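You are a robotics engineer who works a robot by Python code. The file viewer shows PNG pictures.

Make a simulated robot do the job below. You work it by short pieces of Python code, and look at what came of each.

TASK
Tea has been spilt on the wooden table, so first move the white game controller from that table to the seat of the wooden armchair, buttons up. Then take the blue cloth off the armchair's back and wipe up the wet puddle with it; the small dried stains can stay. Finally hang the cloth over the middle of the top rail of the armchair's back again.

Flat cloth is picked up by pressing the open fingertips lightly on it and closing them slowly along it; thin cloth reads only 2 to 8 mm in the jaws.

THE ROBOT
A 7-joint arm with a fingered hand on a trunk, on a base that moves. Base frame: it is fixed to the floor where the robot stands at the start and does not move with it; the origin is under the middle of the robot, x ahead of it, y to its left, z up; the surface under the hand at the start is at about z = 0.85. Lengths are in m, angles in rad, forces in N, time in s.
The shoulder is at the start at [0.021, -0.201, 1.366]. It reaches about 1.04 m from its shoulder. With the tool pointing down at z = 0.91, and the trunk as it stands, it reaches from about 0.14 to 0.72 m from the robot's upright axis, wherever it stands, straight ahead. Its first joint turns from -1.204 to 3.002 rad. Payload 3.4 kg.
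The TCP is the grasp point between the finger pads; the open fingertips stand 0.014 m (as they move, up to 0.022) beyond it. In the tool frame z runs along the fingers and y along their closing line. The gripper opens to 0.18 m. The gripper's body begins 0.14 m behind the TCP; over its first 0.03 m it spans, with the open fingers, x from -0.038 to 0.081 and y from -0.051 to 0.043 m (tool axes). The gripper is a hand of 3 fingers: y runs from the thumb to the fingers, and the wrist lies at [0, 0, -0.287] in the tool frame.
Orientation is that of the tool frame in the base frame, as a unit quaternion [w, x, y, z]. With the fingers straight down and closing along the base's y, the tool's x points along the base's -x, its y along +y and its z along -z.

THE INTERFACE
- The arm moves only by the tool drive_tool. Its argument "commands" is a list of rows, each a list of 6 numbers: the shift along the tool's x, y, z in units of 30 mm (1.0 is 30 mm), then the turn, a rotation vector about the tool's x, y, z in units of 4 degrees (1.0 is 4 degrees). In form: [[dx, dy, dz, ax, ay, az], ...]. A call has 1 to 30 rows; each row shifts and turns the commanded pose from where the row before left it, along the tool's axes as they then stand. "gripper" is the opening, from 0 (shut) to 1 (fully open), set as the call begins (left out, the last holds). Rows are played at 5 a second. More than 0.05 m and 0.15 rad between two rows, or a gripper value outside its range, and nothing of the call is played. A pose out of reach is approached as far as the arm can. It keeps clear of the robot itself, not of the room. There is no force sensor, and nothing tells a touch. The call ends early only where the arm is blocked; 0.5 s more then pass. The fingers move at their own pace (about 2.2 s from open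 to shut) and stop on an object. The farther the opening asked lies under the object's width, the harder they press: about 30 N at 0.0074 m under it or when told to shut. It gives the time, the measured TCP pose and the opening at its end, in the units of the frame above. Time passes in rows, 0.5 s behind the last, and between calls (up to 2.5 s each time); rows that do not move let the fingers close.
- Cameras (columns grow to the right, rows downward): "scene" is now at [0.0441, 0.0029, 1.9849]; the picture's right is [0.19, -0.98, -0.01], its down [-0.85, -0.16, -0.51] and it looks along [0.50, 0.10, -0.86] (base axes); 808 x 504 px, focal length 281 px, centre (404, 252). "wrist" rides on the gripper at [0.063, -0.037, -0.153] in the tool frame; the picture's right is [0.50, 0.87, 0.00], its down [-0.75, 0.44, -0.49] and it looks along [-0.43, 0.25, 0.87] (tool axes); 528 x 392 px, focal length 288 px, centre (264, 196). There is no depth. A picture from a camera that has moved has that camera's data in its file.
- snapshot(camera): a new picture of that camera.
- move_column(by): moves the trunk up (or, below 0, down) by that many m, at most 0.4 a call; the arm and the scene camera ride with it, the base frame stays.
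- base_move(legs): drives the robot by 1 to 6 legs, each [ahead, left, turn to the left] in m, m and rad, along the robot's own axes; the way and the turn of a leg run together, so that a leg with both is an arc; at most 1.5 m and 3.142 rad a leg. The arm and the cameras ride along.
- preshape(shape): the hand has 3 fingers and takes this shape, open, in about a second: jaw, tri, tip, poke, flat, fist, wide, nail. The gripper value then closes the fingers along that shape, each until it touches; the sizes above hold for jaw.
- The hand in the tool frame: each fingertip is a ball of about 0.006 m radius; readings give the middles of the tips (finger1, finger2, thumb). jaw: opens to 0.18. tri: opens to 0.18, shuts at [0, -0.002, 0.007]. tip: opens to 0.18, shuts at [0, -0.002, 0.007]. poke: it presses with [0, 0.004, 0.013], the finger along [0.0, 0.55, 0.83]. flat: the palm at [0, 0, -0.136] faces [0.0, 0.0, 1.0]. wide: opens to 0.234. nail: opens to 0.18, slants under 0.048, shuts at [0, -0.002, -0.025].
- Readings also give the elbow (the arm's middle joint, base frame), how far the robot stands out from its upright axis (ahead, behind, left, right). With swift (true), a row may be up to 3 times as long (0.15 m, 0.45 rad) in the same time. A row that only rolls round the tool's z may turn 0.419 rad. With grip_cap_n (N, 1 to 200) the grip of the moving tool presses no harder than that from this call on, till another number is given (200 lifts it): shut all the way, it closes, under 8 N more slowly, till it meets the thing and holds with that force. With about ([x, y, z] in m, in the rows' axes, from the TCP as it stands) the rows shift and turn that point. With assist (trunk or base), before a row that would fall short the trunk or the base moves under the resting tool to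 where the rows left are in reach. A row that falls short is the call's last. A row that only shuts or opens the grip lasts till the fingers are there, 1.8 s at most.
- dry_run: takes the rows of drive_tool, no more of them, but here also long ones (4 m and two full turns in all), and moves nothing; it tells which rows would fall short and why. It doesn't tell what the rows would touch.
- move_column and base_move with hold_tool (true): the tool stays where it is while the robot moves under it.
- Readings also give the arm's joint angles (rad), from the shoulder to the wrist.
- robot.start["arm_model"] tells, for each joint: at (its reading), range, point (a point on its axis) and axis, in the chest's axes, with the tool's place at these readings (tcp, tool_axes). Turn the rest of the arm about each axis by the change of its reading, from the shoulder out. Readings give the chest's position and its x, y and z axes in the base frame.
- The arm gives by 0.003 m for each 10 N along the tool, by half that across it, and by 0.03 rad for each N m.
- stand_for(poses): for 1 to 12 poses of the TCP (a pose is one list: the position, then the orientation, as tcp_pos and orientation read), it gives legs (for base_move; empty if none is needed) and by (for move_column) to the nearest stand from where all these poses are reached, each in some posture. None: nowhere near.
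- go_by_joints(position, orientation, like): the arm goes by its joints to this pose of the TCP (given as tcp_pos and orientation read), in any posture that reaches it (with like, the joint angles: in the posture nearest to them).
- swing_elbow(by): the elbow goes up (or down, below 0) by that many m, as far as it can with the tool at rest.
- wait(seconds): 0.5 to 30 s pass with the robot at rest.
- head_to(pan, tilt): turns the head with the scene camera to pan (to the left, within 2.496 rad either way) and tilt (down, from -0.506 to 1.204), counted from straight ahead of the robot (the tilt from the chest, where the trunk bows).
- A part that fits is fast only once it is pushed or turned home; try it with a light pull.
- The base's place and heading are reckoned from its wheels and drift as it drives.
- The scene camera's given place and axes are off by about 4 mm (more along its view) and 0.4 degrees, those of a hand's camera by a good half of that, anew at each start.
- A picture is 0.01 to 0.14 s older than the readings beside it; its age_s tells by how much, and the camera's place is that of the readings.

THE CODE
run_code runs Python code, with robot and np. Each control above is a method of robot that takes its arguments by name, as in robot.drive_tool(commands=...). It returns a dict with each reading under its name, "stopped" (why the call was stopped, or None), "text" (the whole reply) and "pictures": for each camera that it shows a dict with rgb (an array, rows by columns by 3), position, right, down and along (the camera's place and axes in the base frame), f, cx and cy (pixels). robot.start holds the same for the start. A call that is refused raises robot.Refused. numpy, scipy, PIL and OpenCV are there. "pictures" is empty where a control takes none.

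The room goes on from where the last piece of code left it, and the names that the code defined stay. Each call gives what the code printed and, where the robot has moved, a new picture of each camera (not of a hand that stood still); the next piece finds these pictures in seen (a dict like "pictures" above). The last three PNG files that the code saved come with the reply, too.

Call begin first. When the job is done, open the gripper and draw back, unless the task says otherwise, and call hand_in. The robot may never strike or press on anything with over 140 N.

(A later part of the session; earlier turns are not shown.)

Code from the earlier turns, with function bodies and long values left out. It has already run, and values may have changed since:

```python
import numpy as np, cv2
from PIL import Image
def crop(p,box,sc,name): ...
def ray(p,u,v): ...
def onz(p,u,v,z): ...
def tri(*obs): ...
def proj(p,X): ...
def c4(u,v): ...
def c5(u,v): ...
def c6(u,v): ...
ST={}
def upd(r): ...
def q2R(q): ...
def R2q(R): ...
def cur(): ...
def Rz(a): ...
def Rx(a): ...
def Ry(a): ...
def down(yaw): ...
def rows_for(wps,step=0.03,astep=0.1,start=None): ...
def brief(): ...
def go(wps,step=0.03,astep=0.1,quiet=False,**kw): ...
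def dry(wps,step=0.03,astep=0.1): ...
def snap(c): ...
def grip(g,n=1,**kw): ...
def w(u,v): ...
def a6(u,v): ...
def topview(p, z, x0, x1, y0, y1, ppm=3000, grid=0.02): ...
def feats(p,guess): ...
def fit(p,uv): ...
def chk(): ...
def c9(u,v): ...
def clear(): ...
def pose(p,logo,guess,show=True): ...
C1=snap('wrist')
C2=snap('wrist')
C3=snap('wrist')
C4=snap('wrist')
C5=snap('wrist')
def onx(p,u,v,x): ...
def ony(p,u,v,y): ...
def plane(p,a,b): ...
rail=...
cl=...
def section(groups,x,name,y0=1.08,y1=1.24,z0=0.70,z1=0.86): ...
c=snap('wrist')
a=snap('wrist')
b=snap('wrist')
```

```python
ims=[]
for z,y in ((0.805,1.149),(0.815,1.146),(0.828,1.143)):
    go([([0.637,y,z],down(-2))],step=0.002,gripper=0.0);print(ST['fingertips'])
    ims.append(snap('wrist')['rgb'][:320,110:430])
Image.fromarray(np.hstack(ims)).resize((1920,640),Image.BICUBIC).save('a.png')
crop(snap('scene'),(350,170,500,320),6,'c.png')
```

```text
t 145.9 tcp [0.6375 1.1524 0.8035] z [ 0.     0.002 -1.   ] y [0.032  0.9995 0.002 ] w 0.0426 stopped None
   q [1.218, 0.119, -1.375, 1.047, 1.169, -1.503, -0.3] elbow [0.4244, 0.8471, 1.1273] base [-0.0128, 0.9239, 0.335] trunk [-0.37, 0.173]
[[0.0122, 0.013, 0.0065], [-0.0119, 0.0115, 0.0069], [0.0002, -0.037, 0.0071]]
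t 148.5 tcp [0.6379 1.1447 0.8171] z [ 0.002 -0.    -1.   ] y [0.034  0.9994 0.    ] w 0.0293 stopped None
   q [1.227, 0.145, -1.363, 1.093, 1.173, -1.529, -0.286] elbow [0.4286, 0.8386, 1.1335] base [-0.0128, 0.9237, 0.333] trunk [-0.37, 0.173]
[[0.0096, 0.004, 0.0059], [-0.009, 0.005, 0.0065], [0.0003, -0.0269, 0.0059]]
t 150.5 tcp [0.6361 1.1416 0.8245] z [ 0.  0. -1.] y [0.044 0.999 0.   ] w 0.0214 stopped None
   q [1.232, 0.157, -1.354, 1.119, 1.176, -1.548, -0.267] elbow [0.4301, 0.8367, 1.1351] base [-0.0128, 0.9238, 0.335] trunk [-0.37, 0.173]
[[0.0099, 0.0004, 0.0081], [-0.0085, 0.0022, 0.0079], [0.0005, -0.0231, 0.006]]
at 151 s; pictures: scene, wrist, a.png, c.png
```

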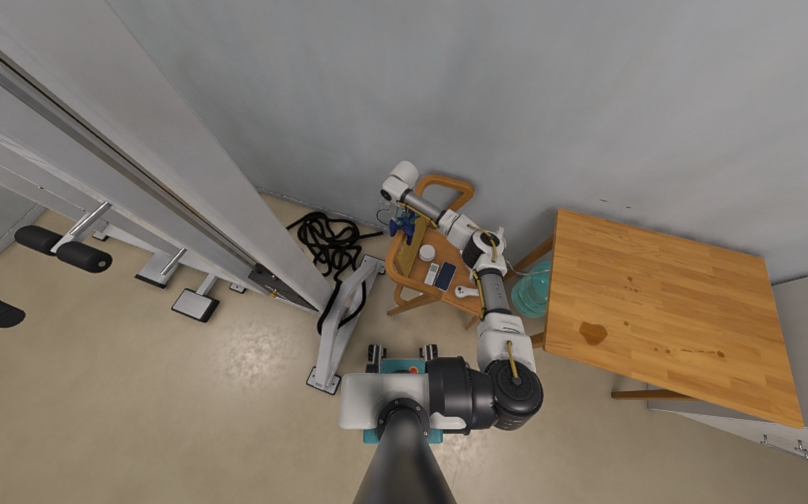

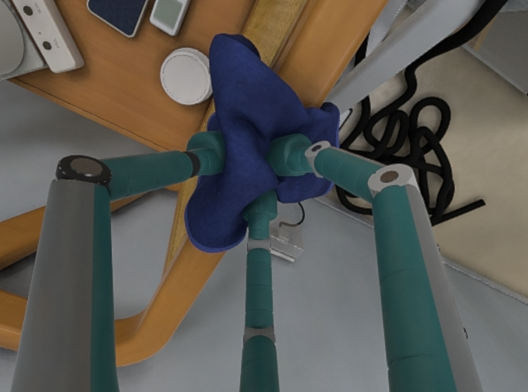

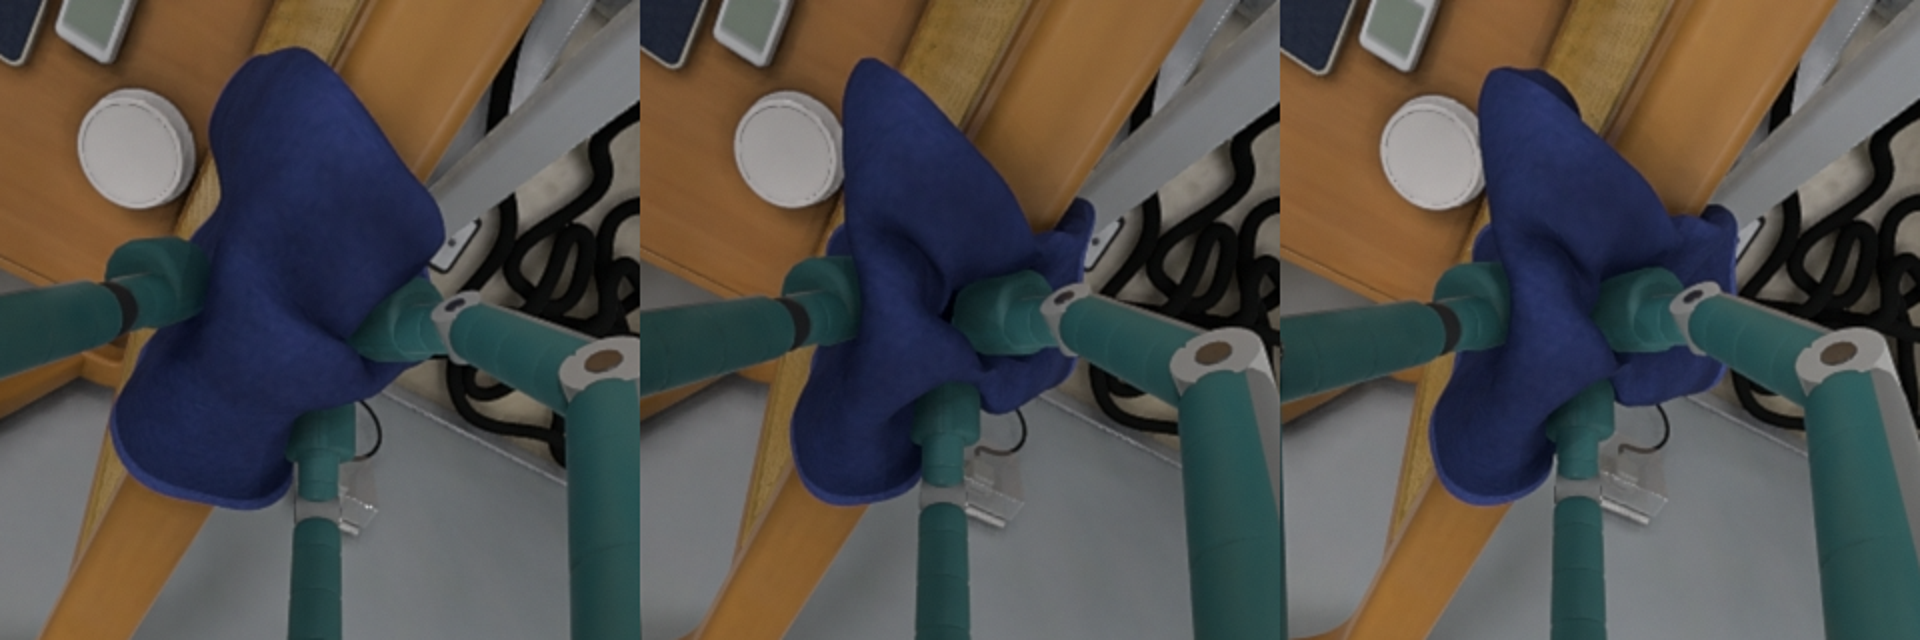

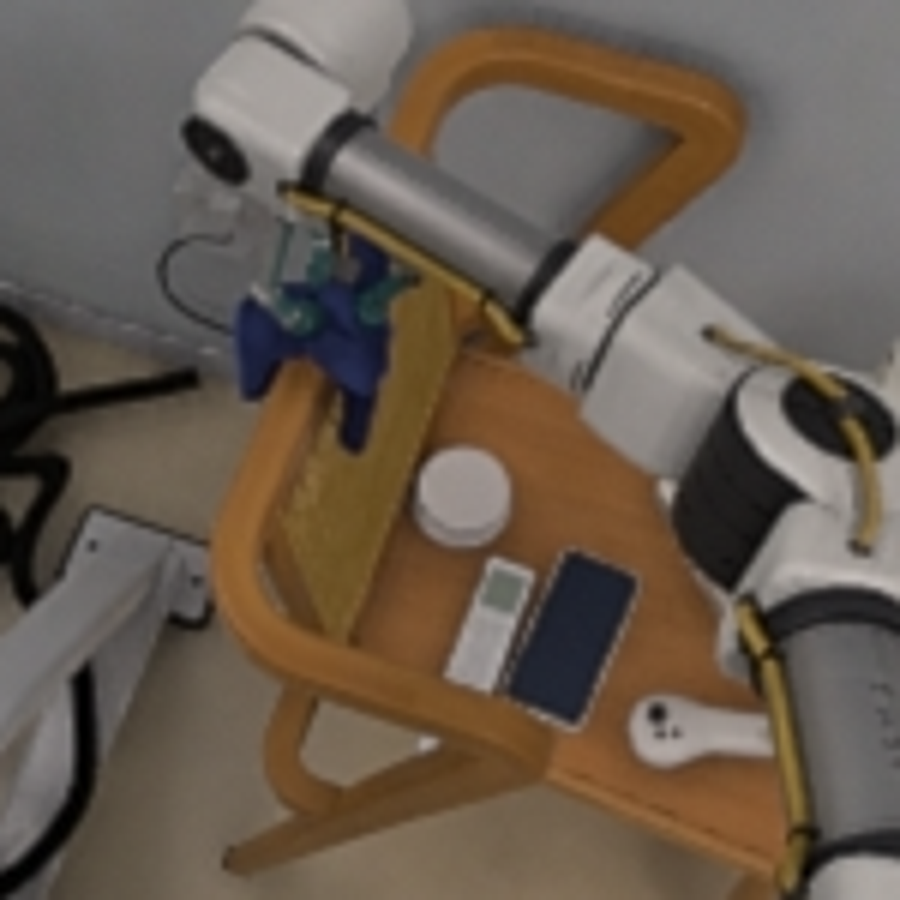

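```python
grip(0.0,n=5,grip_cap_n=20)
ims=[];sc=[]
for z in (0.86,0.89,0.915):
    go([([0.637,1.143,z],down(-2))],step=0.006);print(ST['fingertips'])
    ims.append(snap('wrist')['rgb'][:320,110:430]);sc.append(snap('scene')['rgb'][170:270,350:450])
Image.fromarray(np.hstack(ims)).resize((1920,640),Image.BICUBIC).save('a.png')
Image.fromarray(np.hstack(sc)).resize((1920,640),Image.BICUBIC).save('b.png')
```

```text
t 151.9 tcp [0.636  1.1418 0.8247] z [ 0.     0.002 -1.   ] y [0.044 0.999 0.002] w 0.0191 stopped None
   q [1.232, 0.157, -1.353, 1.119, 1.176, -1.548, -0.267] elbow [0.4301, 0.8367, 1.1351] base [-0.0128, 0.9238, 0.335] trunk [-0.37, 0.173]
   tips [[0.0081, -0.0007, 0.0065], [-0.0077, -0.0001, 0.0078], [0.0, -0.0181, 0.0036]]
t 153.8 tcp [0.6363 1.1432 0.862 ] z [-0.01    0.0002 -1.    ] y [ 0.034   0.9994 -0.0002] w 0.0191 stopped None
   q [1.271, 0.164, -1.323, 1.148, 1.204, -1.611, -0.265] elbow [0.4347, 0.8308, 1.1523] base [-0.0129, 0.9238, 0.335] trunk [-0.37, 0.173]
[[0.0081, -0.0007, 0.0065], [-0.0077, -0.0001, 0.0078], [0.0, -0.0181, 0.0036]]
t 156.0 tcp [0.637  1.1418 0.8896] z [-0.0001 -0.006  -1.    ] y [ 0.036   0.9993 -0.006 ] w 0.0192 stopped None
   q [1.3, 0.175, -1.304, 1.187, 1.213, -1.656, -0.244] elbow [0.4405, 0.8331, 1.1628] base [-0.0129, 0.9238, 0.335] trunk [-0.37, 0.173]
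[[0.0081, -0.0007, 0.0065], [-0.0077, -0.0001, 0.0078], [0.0, -0.0181, 0.0036]]
t 157.9 tcp [0.6375 1.1431 0.9139] z [ 0.01   -0.0002 -1.    ] y [0.036  0.9994 0.0002] w 0.0192 stopped None
   q [1.326, 0.178, -1.283, 1.21, 1.223, -1.689, -0.232] elbow [0.4419, 0.8278, 1.1698] base [-0.0128, 0.9238, 0.335] trunk [-0.37, 0.173]
[[0.0081, -0.0007, 0.0065], [-0.008, -0.0019, 0.0074], [0.0, -0.0181, 0.0036]]
at 159 s; pictures: scene, wrist, a.png, b.png
```

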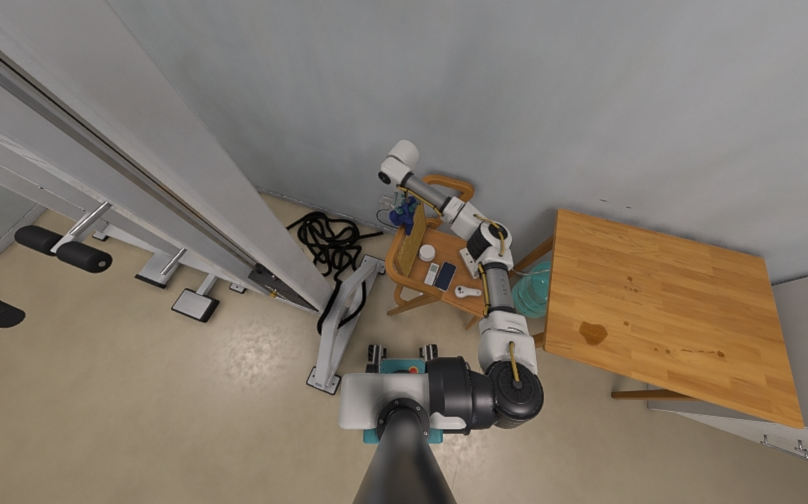

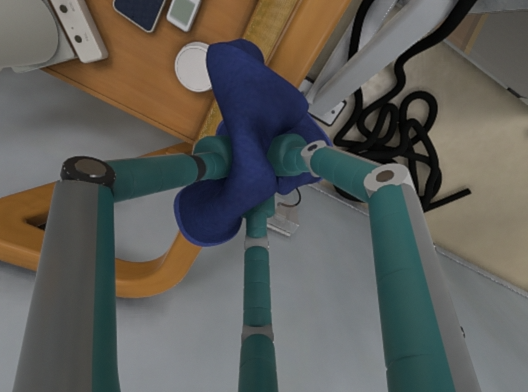

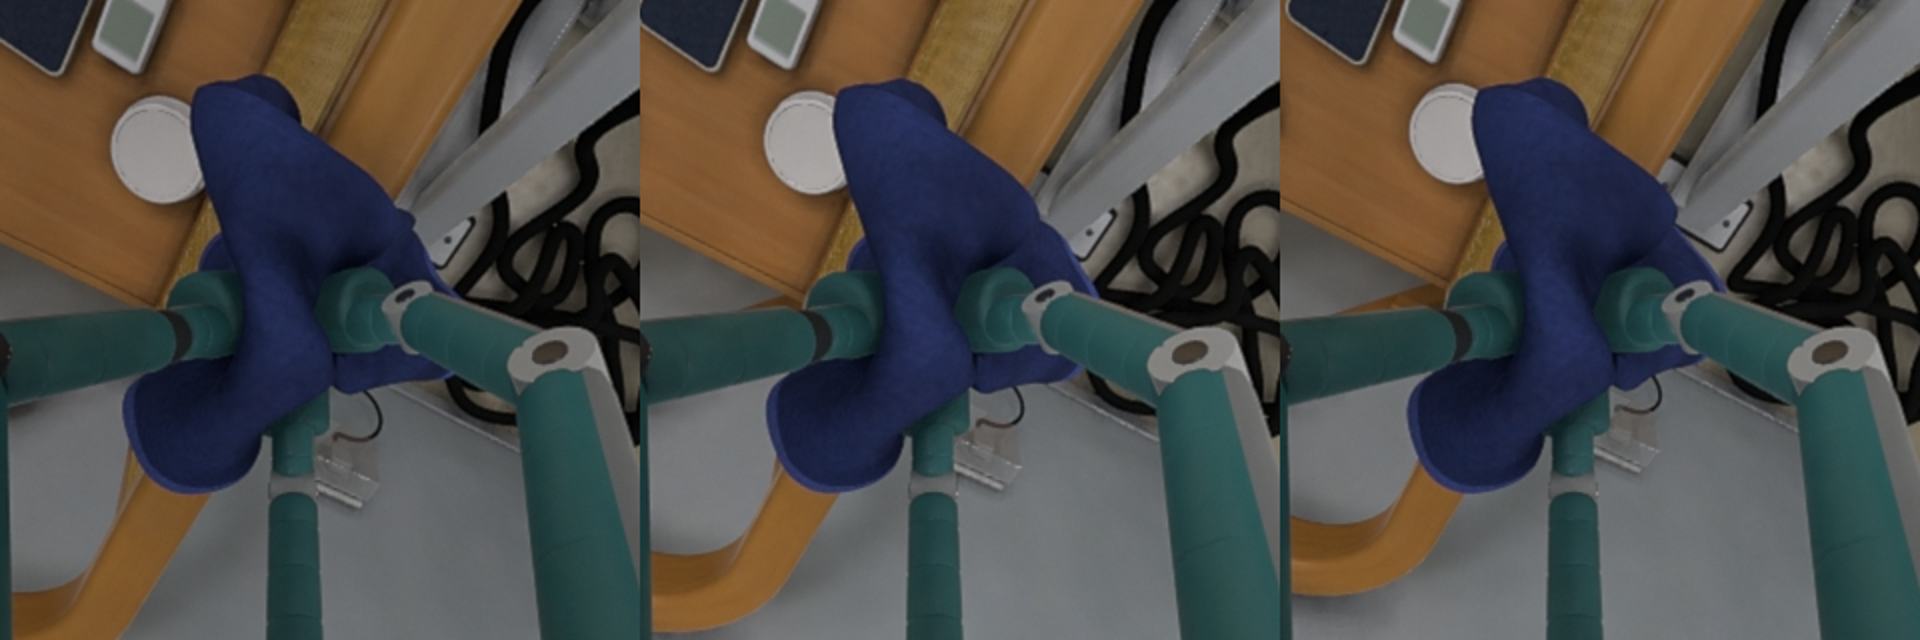

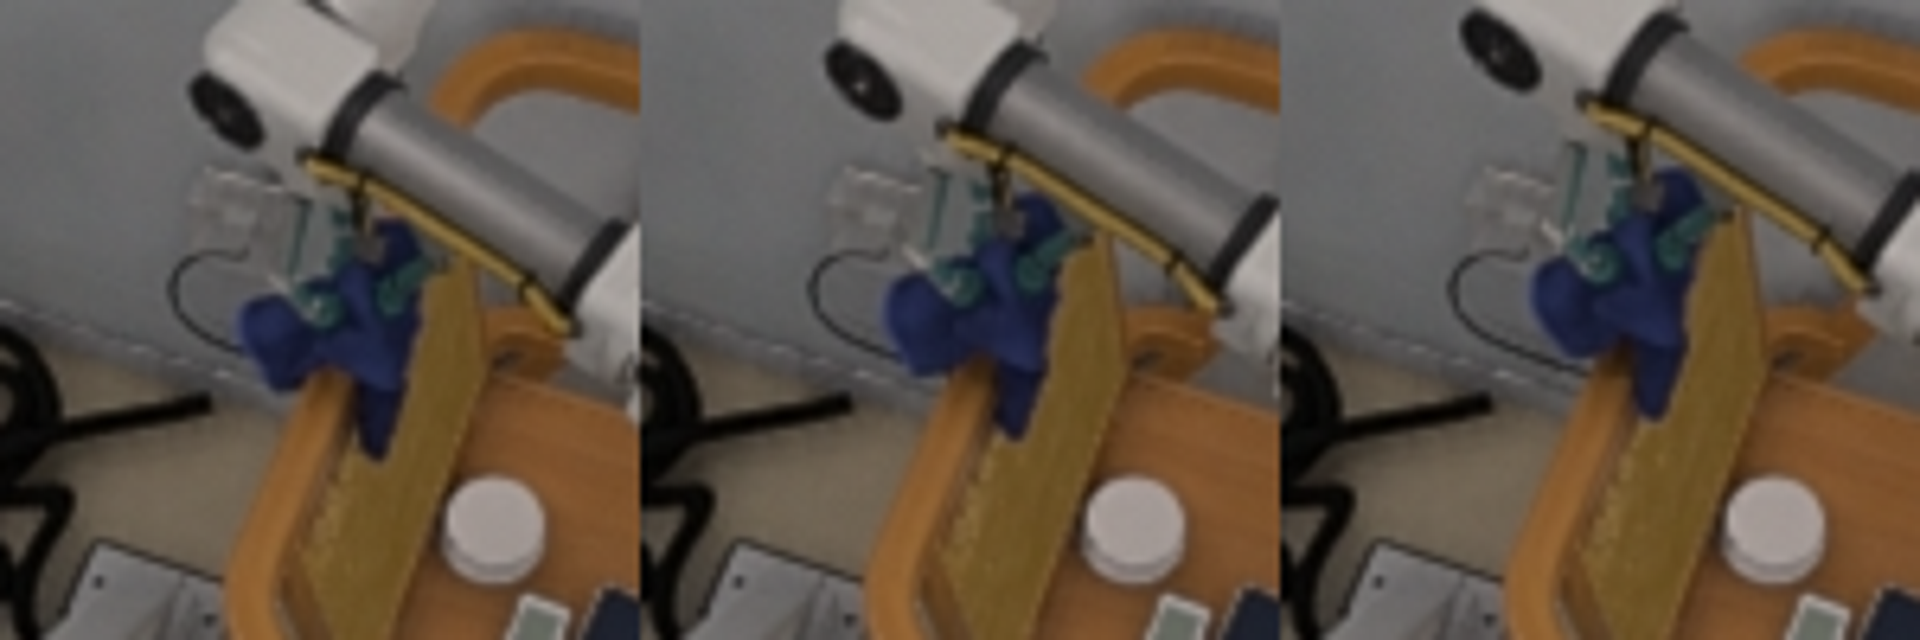

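```python
ims=[];sc=[]
for z in (0.945,0.98,1.04):
    go([([0.637,1.143,z],down(-2))],step=0.008)
    ims.append(snap('wrist')['rgb'][:320,110:430]);sc.append(snap('scene')['rgb'][150:250,345:445])
Image.fromarray(np.hstack(ims)).resize((1920,640),Image.BICUBIC).save('a.png')
Image.fromarray(np.hstack(sc)).resize((1920,640),Image.BICUBIC).save('b.png')
```

```text
t 162.7 tcp [0.637  1.1428 0.947 ] z [-0.0039  0.0061 -1.    ] y [0.03   0.9995 0.0059] w 0.0192 stopped None
   q [1.381, 0.188, -1.276, 1.225, 1.283, -1.726, -0.225] elbow [0.4501, 0.8265, 1.1894] base [-0.0128, 0.9238, 0.335] trunk [-0.37, 0.173]
t 164.7 tcp [0.6374 1.1435 0.979 ] z [-0.004  -0.0019 -1.    ] y [ 0.03    0.9995 -0.0021] w 0.0192 stopped None
   q [1.421, 0.18, -1.253, 1.222, 1.304, -1.777, -0.22] elbow [0.4508, 0.8311, 1.2073] base [-0.0128, 0.9238, 0.335] trunk [-0.37, 0.173]
t 167.4 tcp [0.6375 1.1422 1.0391] z [ 0.006  -0.0021 -1.    ] y [ 0.038   0.9993 -0.0019] w 0.0192 stopped None
   q [1.524, 0.183, -1.26, 1.225, 1.388, -1.826, -0.192] elbow [0.4559, 0.8296, 1.2466] base [-0.0129, 0.9238, 0.335] trunk [-0.37, 0.173]
at 168 s; pictures: scene, wrist, a.png, b.png
```

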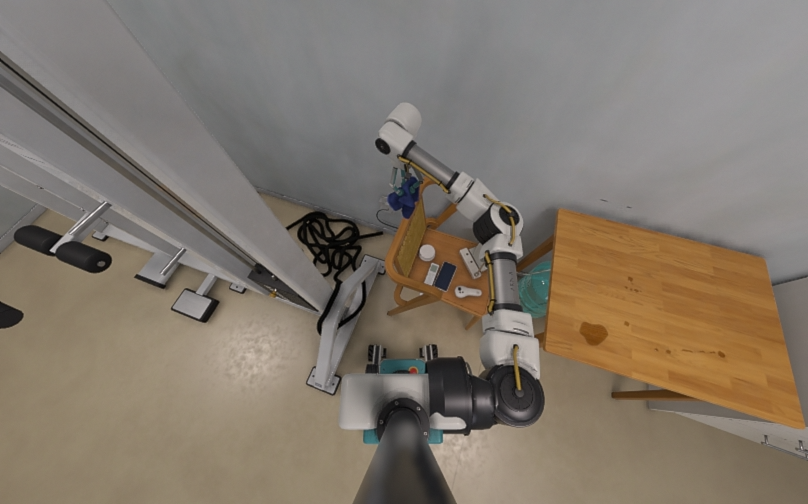

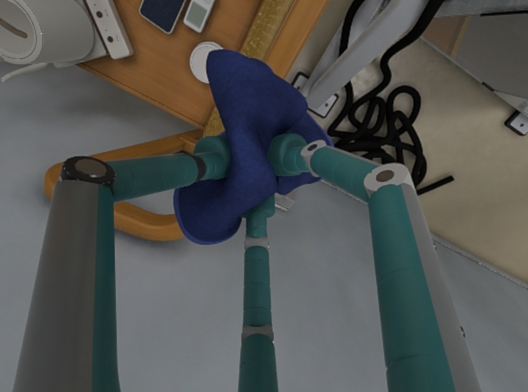

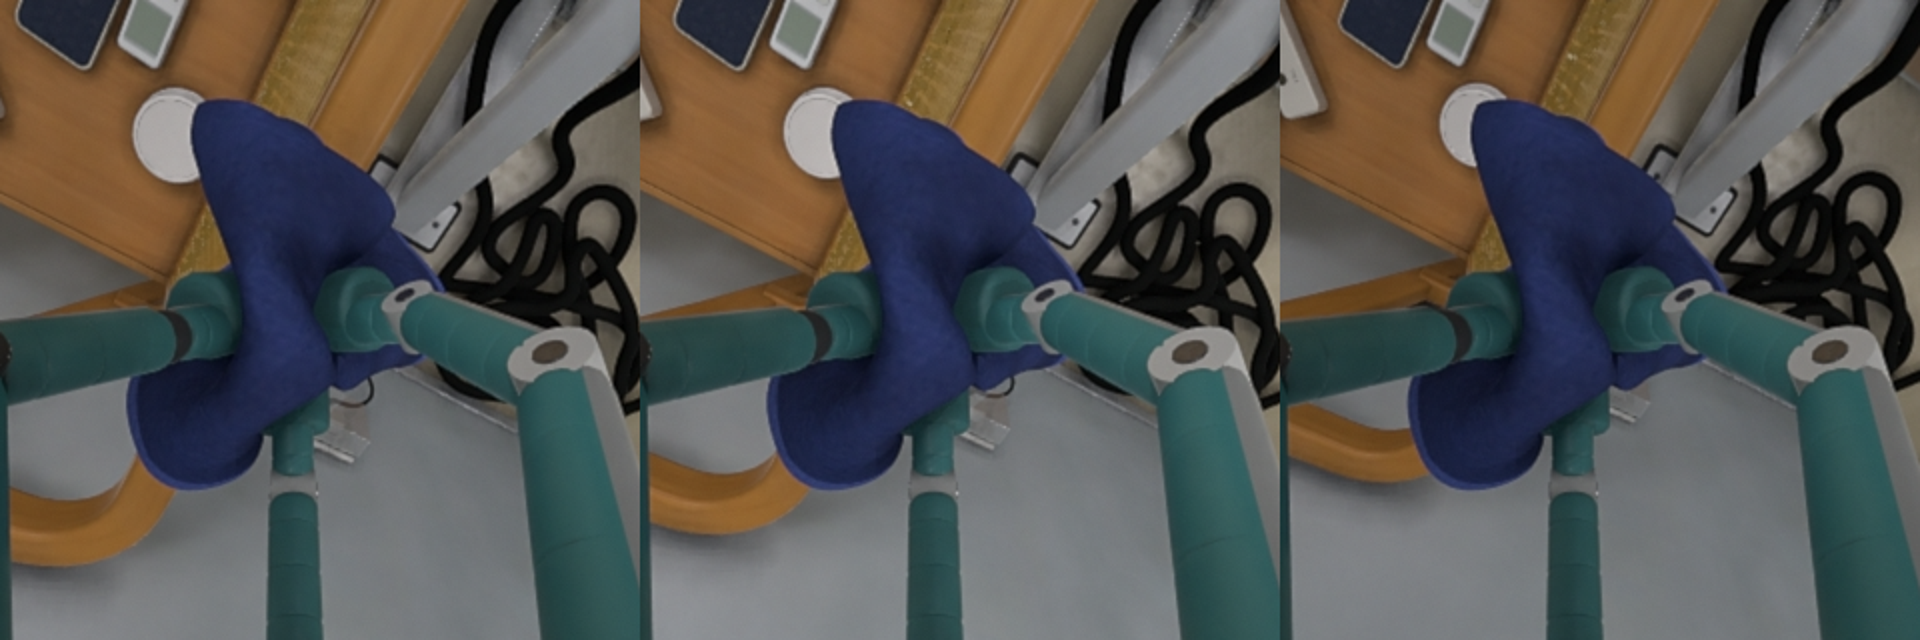

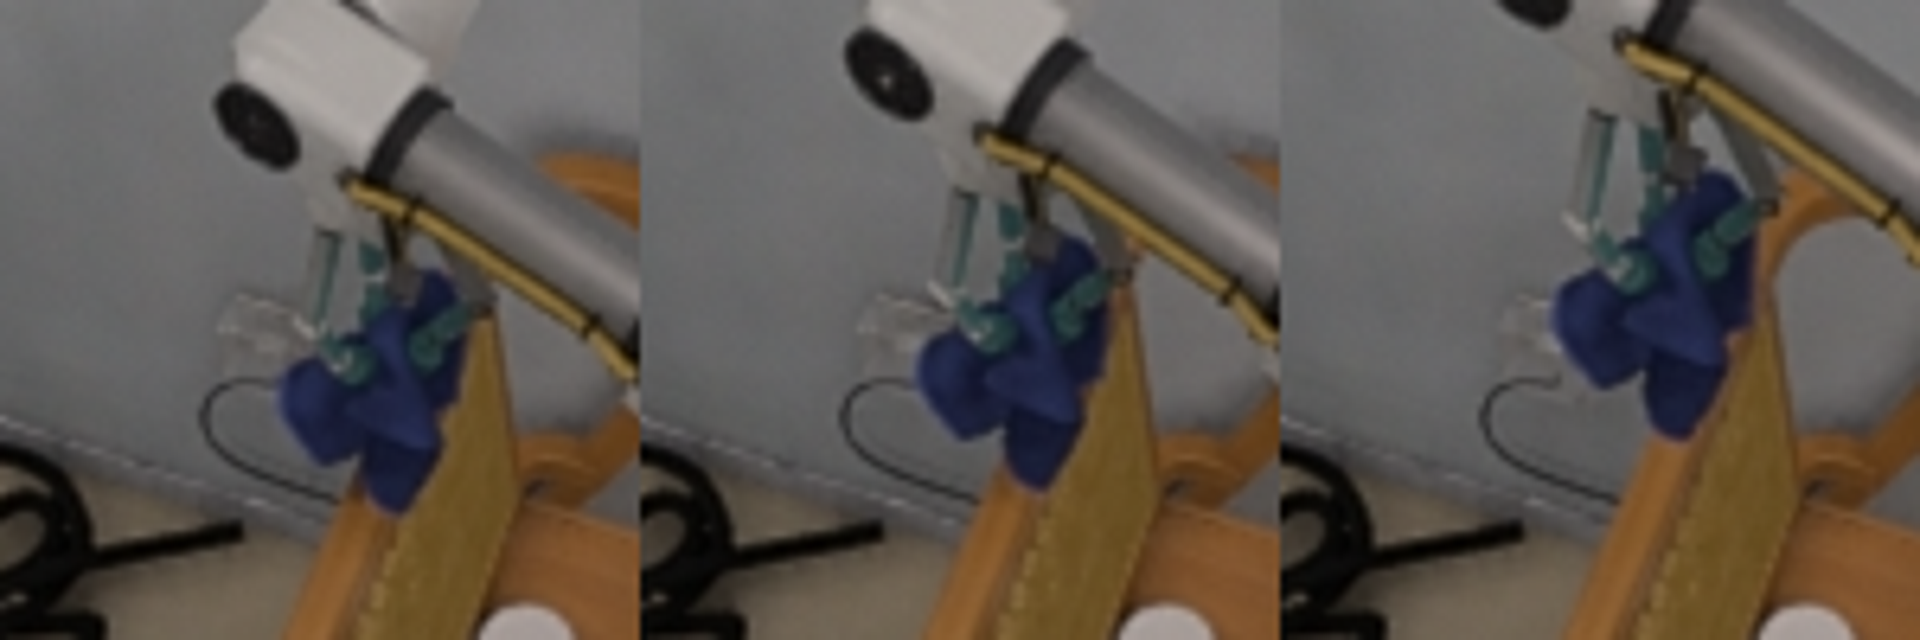

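```python
upd(robot.move_column(by=0.10));brief()
go([([0.52,0.98,1.12],down(-2))],step=0.02)
upd(robot.base_move(legs=[[-0.04,0.01,-0.335]]));brief()
upd(robot.base_move(legs=[[-0.03,-0.33,0]]));brief()
upd(robot.head_to(pan=-0.2,tilt=1.1))
a=snap('scene');b=snap('wrist');p,R=cur();u,v=proj(a,p).astype(int)
crop(a,(u-60,v-50,u+60,v+70),8,'a.png');crop(b,(0,0,528,392),2,'b.png')
```

```text
t 172.8 tcp [0.639  1.1425 1.1387] z [ 0.006  -0.0021 -1.    ] y [ 0.038   0.9993 -0.0019] w 0.0192 stopped None
   q [1.351, 0.079, -0.97, 1.162, 1.089, -1.986, -0.291] elbow [0.4346, 0.8605, 1.3027] base [-0.0129, 0.9238, 0.335] trunk [-0.47, 0.073]
t 175.9 tcp [0.5167 0.9804 1.1202] z [-0.002 -0.002 -1.   ] y [ 0.038   0.9993 -0.002 ] w 0.0189 stopped None
   q [1.494, 0.705, -1.333, 2.033, 1.597, -1.77, 0.124] elbow [0.4412, 0.6297, 1.3418] base [-0.0129, 0.9238, 0.335] trunk [-0.47, 0.073]
t 177.8 tcp [0.465  0.8086 1.1226] z [-0.002   0.0004 -1.    ] y [ 0.3617  0.9323 -0.0004] w 0.0188 stopped None
   q [1.494, 0.707, -1.332, 2.033, 1.599, -1.77, 0.122] elbow [0.2806, 0.5011, 1.341] base [-0.0544, 0.927, 0.005] trunk [-0.465, 0.078]
t 181.2 tcp [0.4359 0.5025 1.1227] z [-0.0026 -0.0138 -0.9999] y [ 0.3617  0.9322 -0.0138] w 0.0188 stopped None
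   q [1.497, 0.691, -1.335, 2.03, 1.599, -1.775, 0.133] elbow [0.2558, 0.1874, 1.3439] base [-0.0813, 0.6117, -0.004] trunk [-0.465, 0.078]
at 183 s; pictures: scene, wrist, a.png, b.png
```

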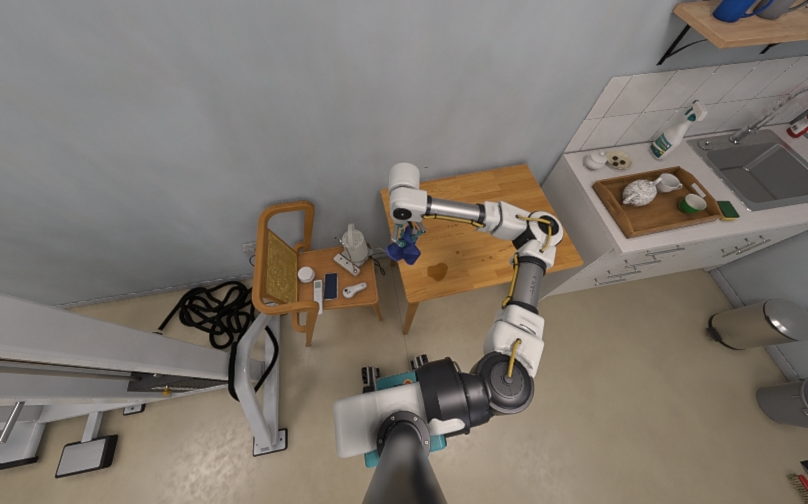

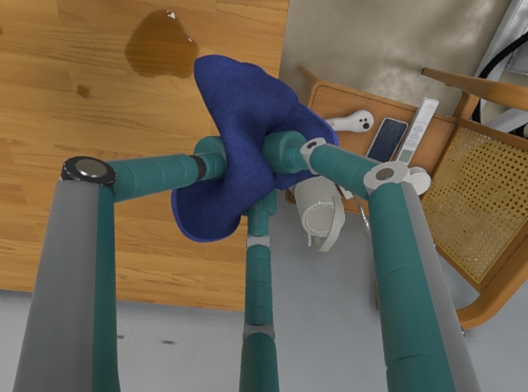

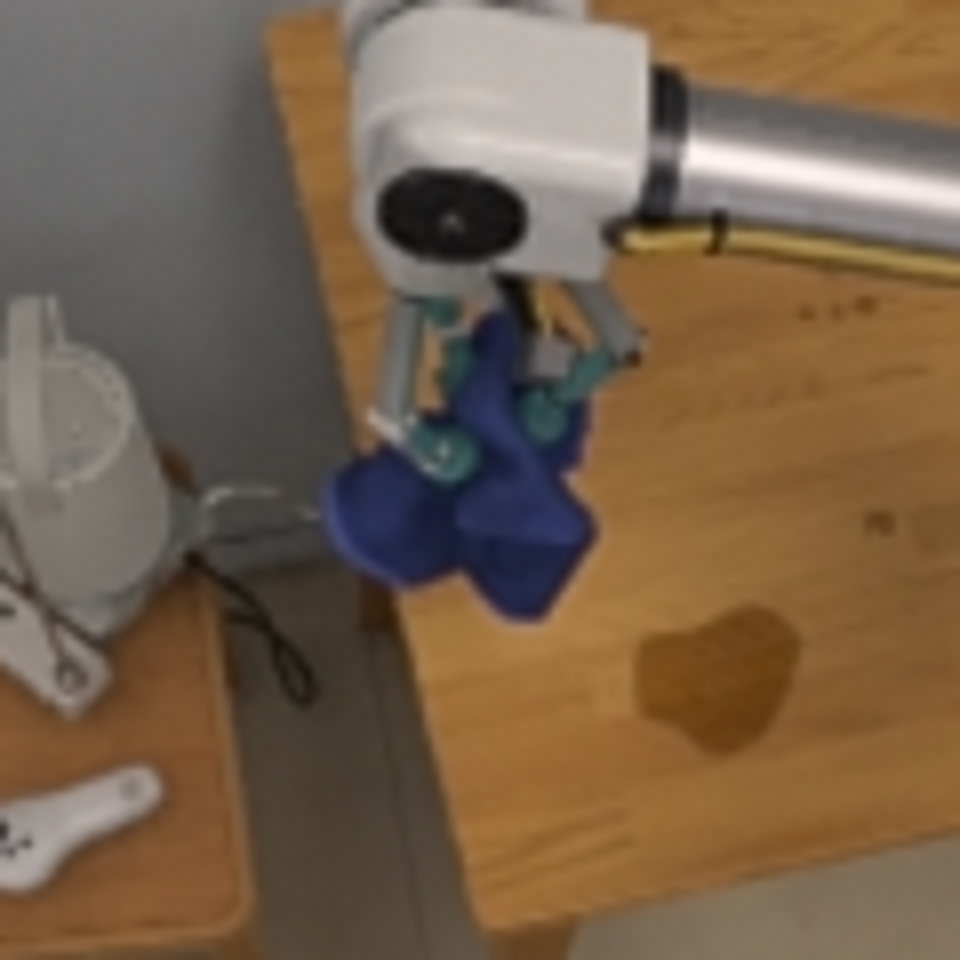

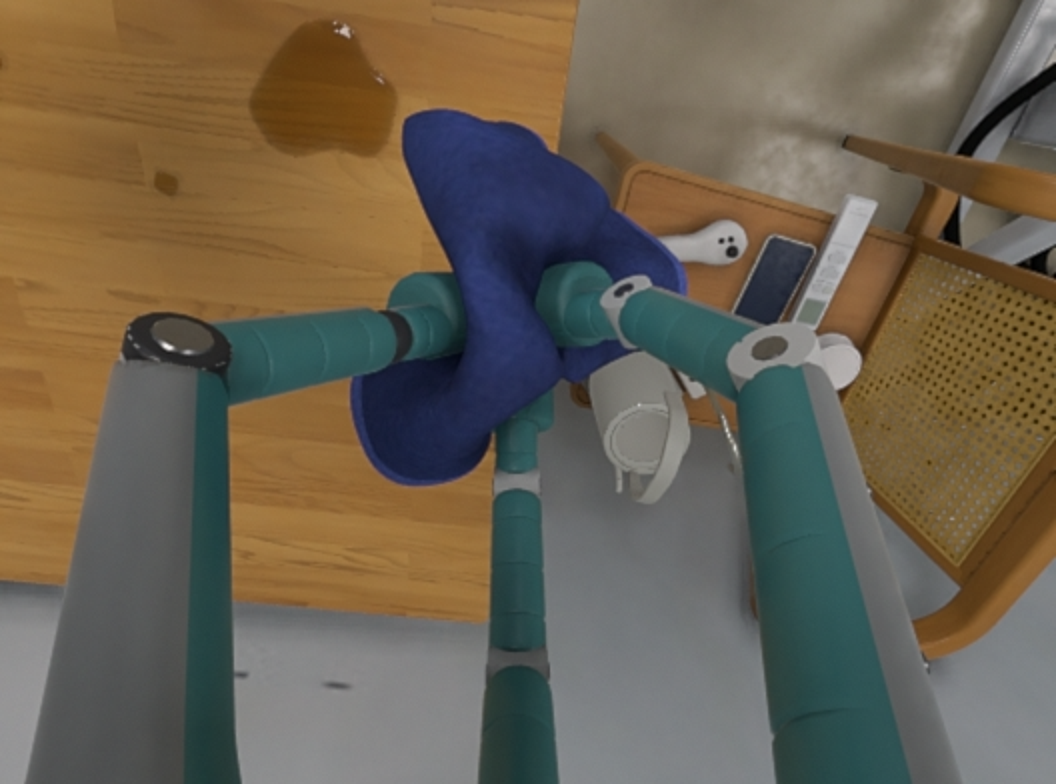

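```python
SA,WA=a,b
go([([0.42,0.28,1.06],down(0))],step=0.02)
WB=snap('wrist')
Image.fromarray(np.hstack([topview(p,0.85,0.25,0.6,0.15,0.58,1400,0.05) for p in (SA,WA,WB)])).save('a.png')
crop(WB,(0,0,528,392),2,'b.png')
```

```text
t 189.0 tcp [0.4197 0.2895 1.062 ] z [ 0.002  -0.01   -0.9999] y [-0.002   0.9999 -0.01  ] w 0.0185 stopped None
   q [1.368, 1.134, -1.342, 2.077, 1.503, -1.658, -0.644] elbow [0.131, 0.0724, 1.3257] base [-0.0802, 0.6074, -0.003] trunk [-0.465, 0.078]
at 189 s; pictures: scene, wrist, a.png, b.png
```

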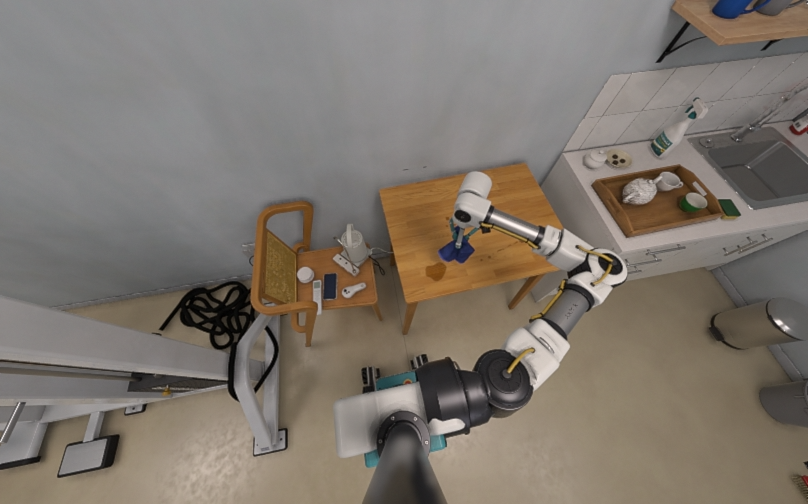

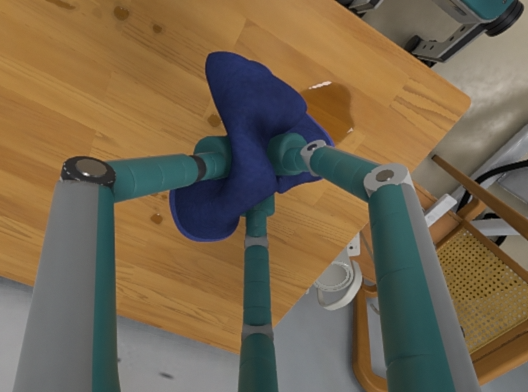

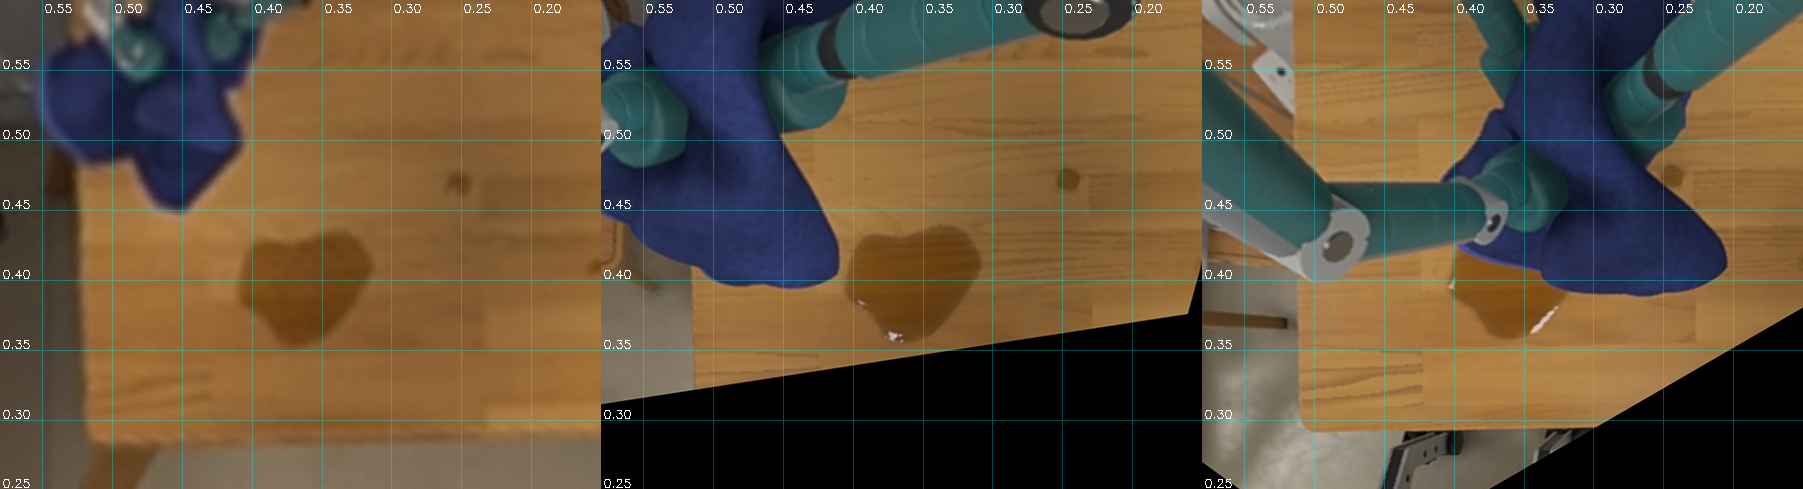

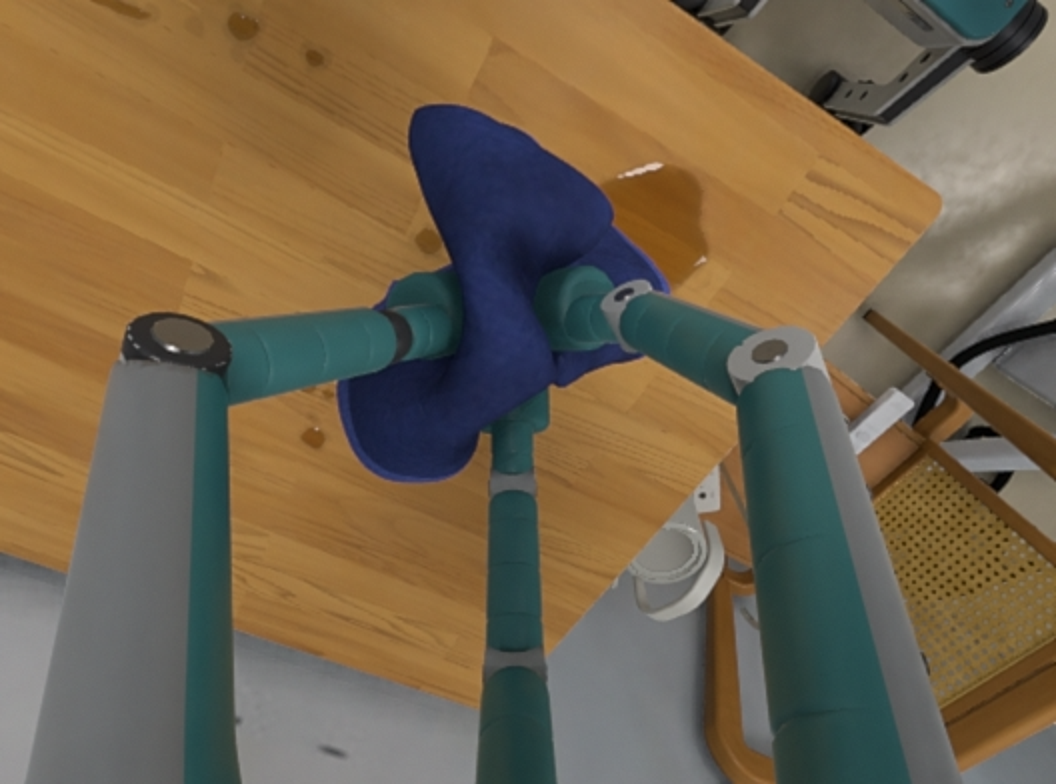

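```python
def look(name='a.png',sc=8,half=50):
    s_=snap('scene');wr=snap('wrist');p,R=cur();u,v=proj(s_,p).astype(int)
    A=Image.fromarray(s_['rgb']).crop((u-half,v-half,u+half,v+half)).resize((784,784),Image.BICUBIC)
    B=Image.fromarray(wr['rgb']).resize((1056,784),Image.BICUBIC)
    Image.fromarray(np.hstack([np.array(A),np.array(B)])).save(name);return s_,wr
go([([0.40,0.21,1.02],down(0))],step=0.015)
go([([0.40,0.26,0.95],down(0))],step=0.01);look('a.png')
go([([0.40,0.31,0.90],down(0))],step=0.01);look('b.png')
```

```text
t 193.5 tcp [0.4027 0.2106 1.0217] z [ 0.002  0.002 -1.   ] y [-0.     1.     0.002] w 0.0185 stopped None
   q [1.269, 1.288, -1.363, 2.042, 1.452, -1.532, -0.826] elbow [0.0747, 0.049, 1.3272] base [-0.0802, 0.6074, -0.003] trunk [-0.47, 0.073]
t 196.1 tcp [0.3998 0.2609 0.949 ] z [-0.004  0.002 -1.   ] y [-0.002  1.     0.002] w 0.0185 stopped None
   q [1.152, 1.196, -1.421, 2.056, 1.318, -1.429, -0.705] elbow [0.0926, 0.0654, 1.2981] base [-0.0802, 0.6074, -0.003] trunk [-0.47, 0.073]
t 198.0 tcp [0.3979 0.3079 0.8996] z [-0.004  0.002 -1.   ] y [0.    1.    0.002] w 0.0185 stopped None
   q [1.108, 1.091, -1.497, 2.04, 1.22, -1.37, -0.595] elbow [0.1221, 0.0848, 1.2736] base [-0.0802, 0.6074, -0.003] trunk [-0.47, 0.073]
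at 199 s; pictures: scene, wrist, a.png, b.png
```

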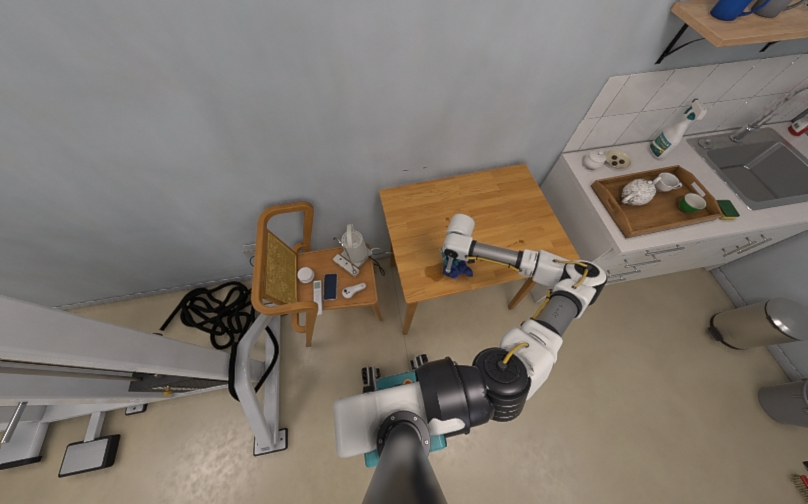

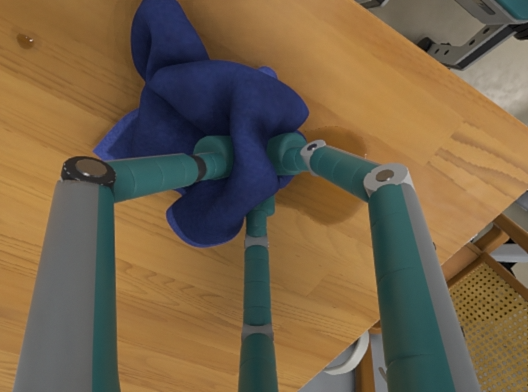

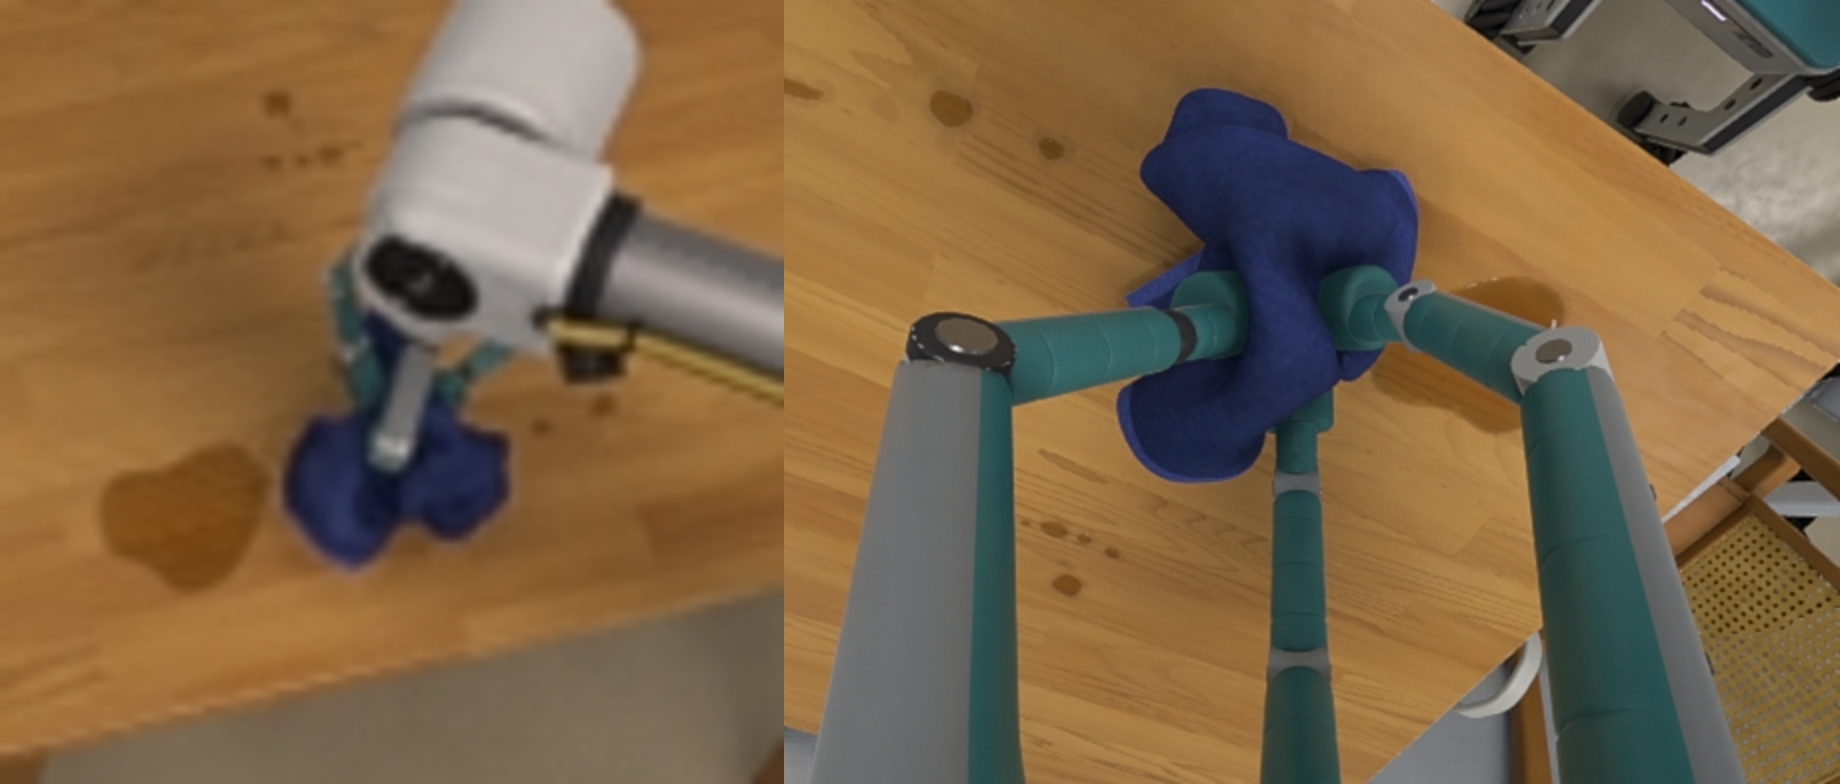

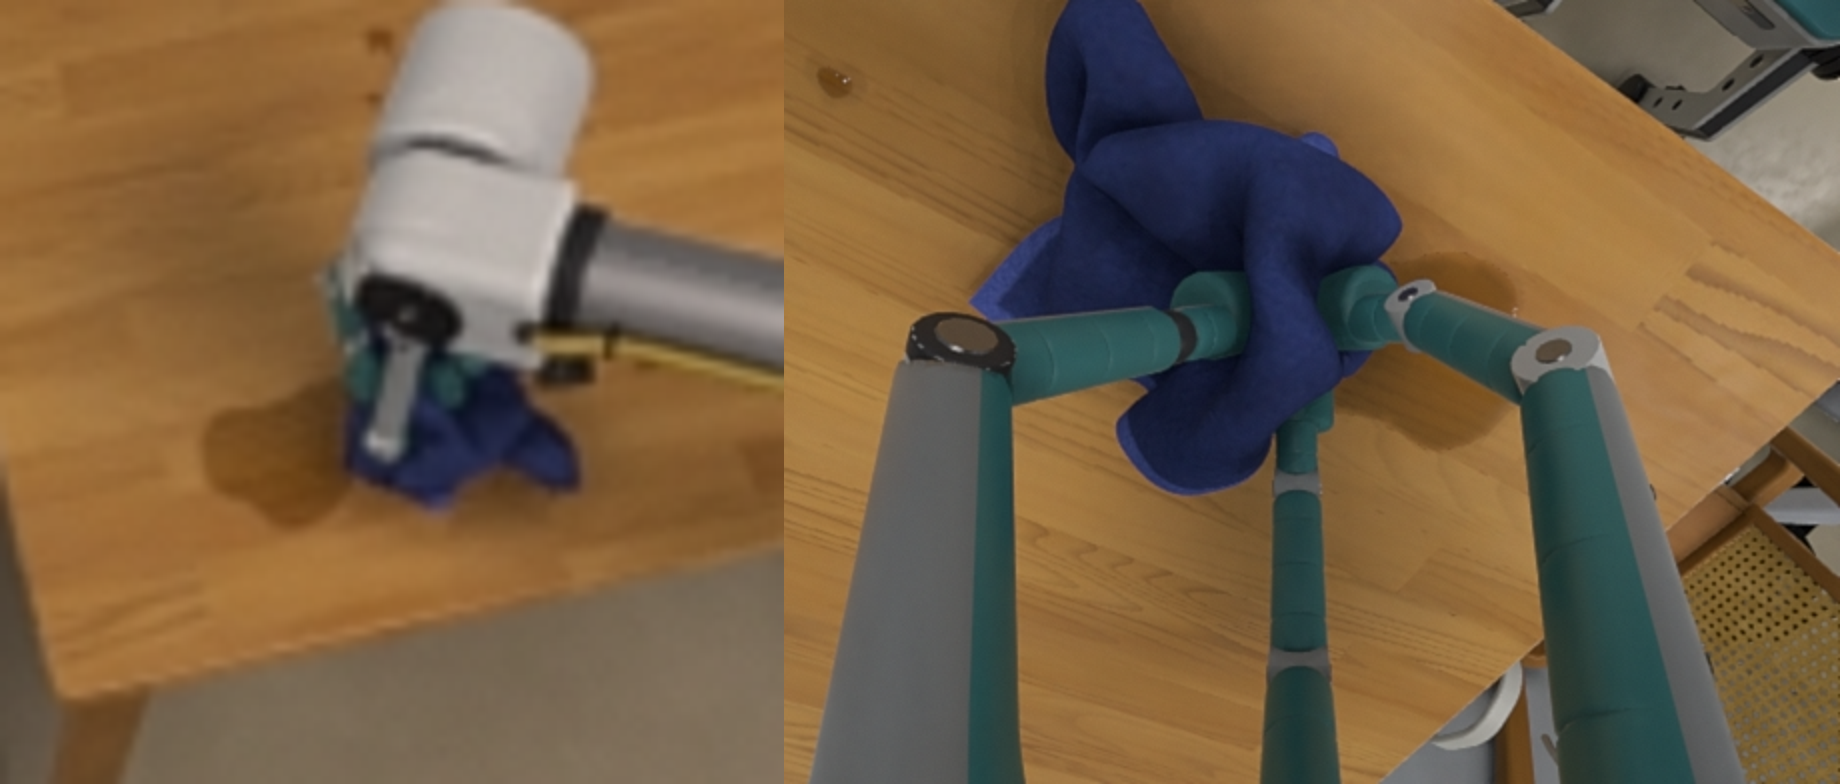

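```python
go([([0.40,0.325,0.884],down(0))],step=0.004);look('a.png')
go([([0.40,0.44,0.884],down(0))],step=0.007);look('b.png');print(ST['fingertips'])
```

```text
t 203.0 tcp [0.4024 0.3247 0.8858] z [ 0.004 -0.002 -1.   ] y [ 0.     1.    -0.002] w 0.0186 stopped None
   q [1.086, 1.052, -1.51, 2.026, 1.18, -1.358, -0.56] elbow [0.1322, 0.0927, 1.2618] base [-0.0802, 0.6074, -0.003] trunk [-0.47, 0.073]
t 206.8 tcp [0.4002 0.4411 0.8839] z [ 0.004 -0.004 -1.   ] y [-0.002  1.    -0.004] w 0.0186 stopped None
   q [1.089, 0.827, -1.532, 2.039, 1.122, -1.442, -0.335] elbow [0.1897, 0.1504, 1.2332] base [-0.0802, 0.6074, -0.003] trunk [-0.47, 0.073]
[[0.0084, -0.0017, 0.0067], [-0.0067, -0.0011, 0.0063], [0.0, -0.0181, 0.0036]]
at 207 s; pictures: scene, wrist, a.png, b.png
```

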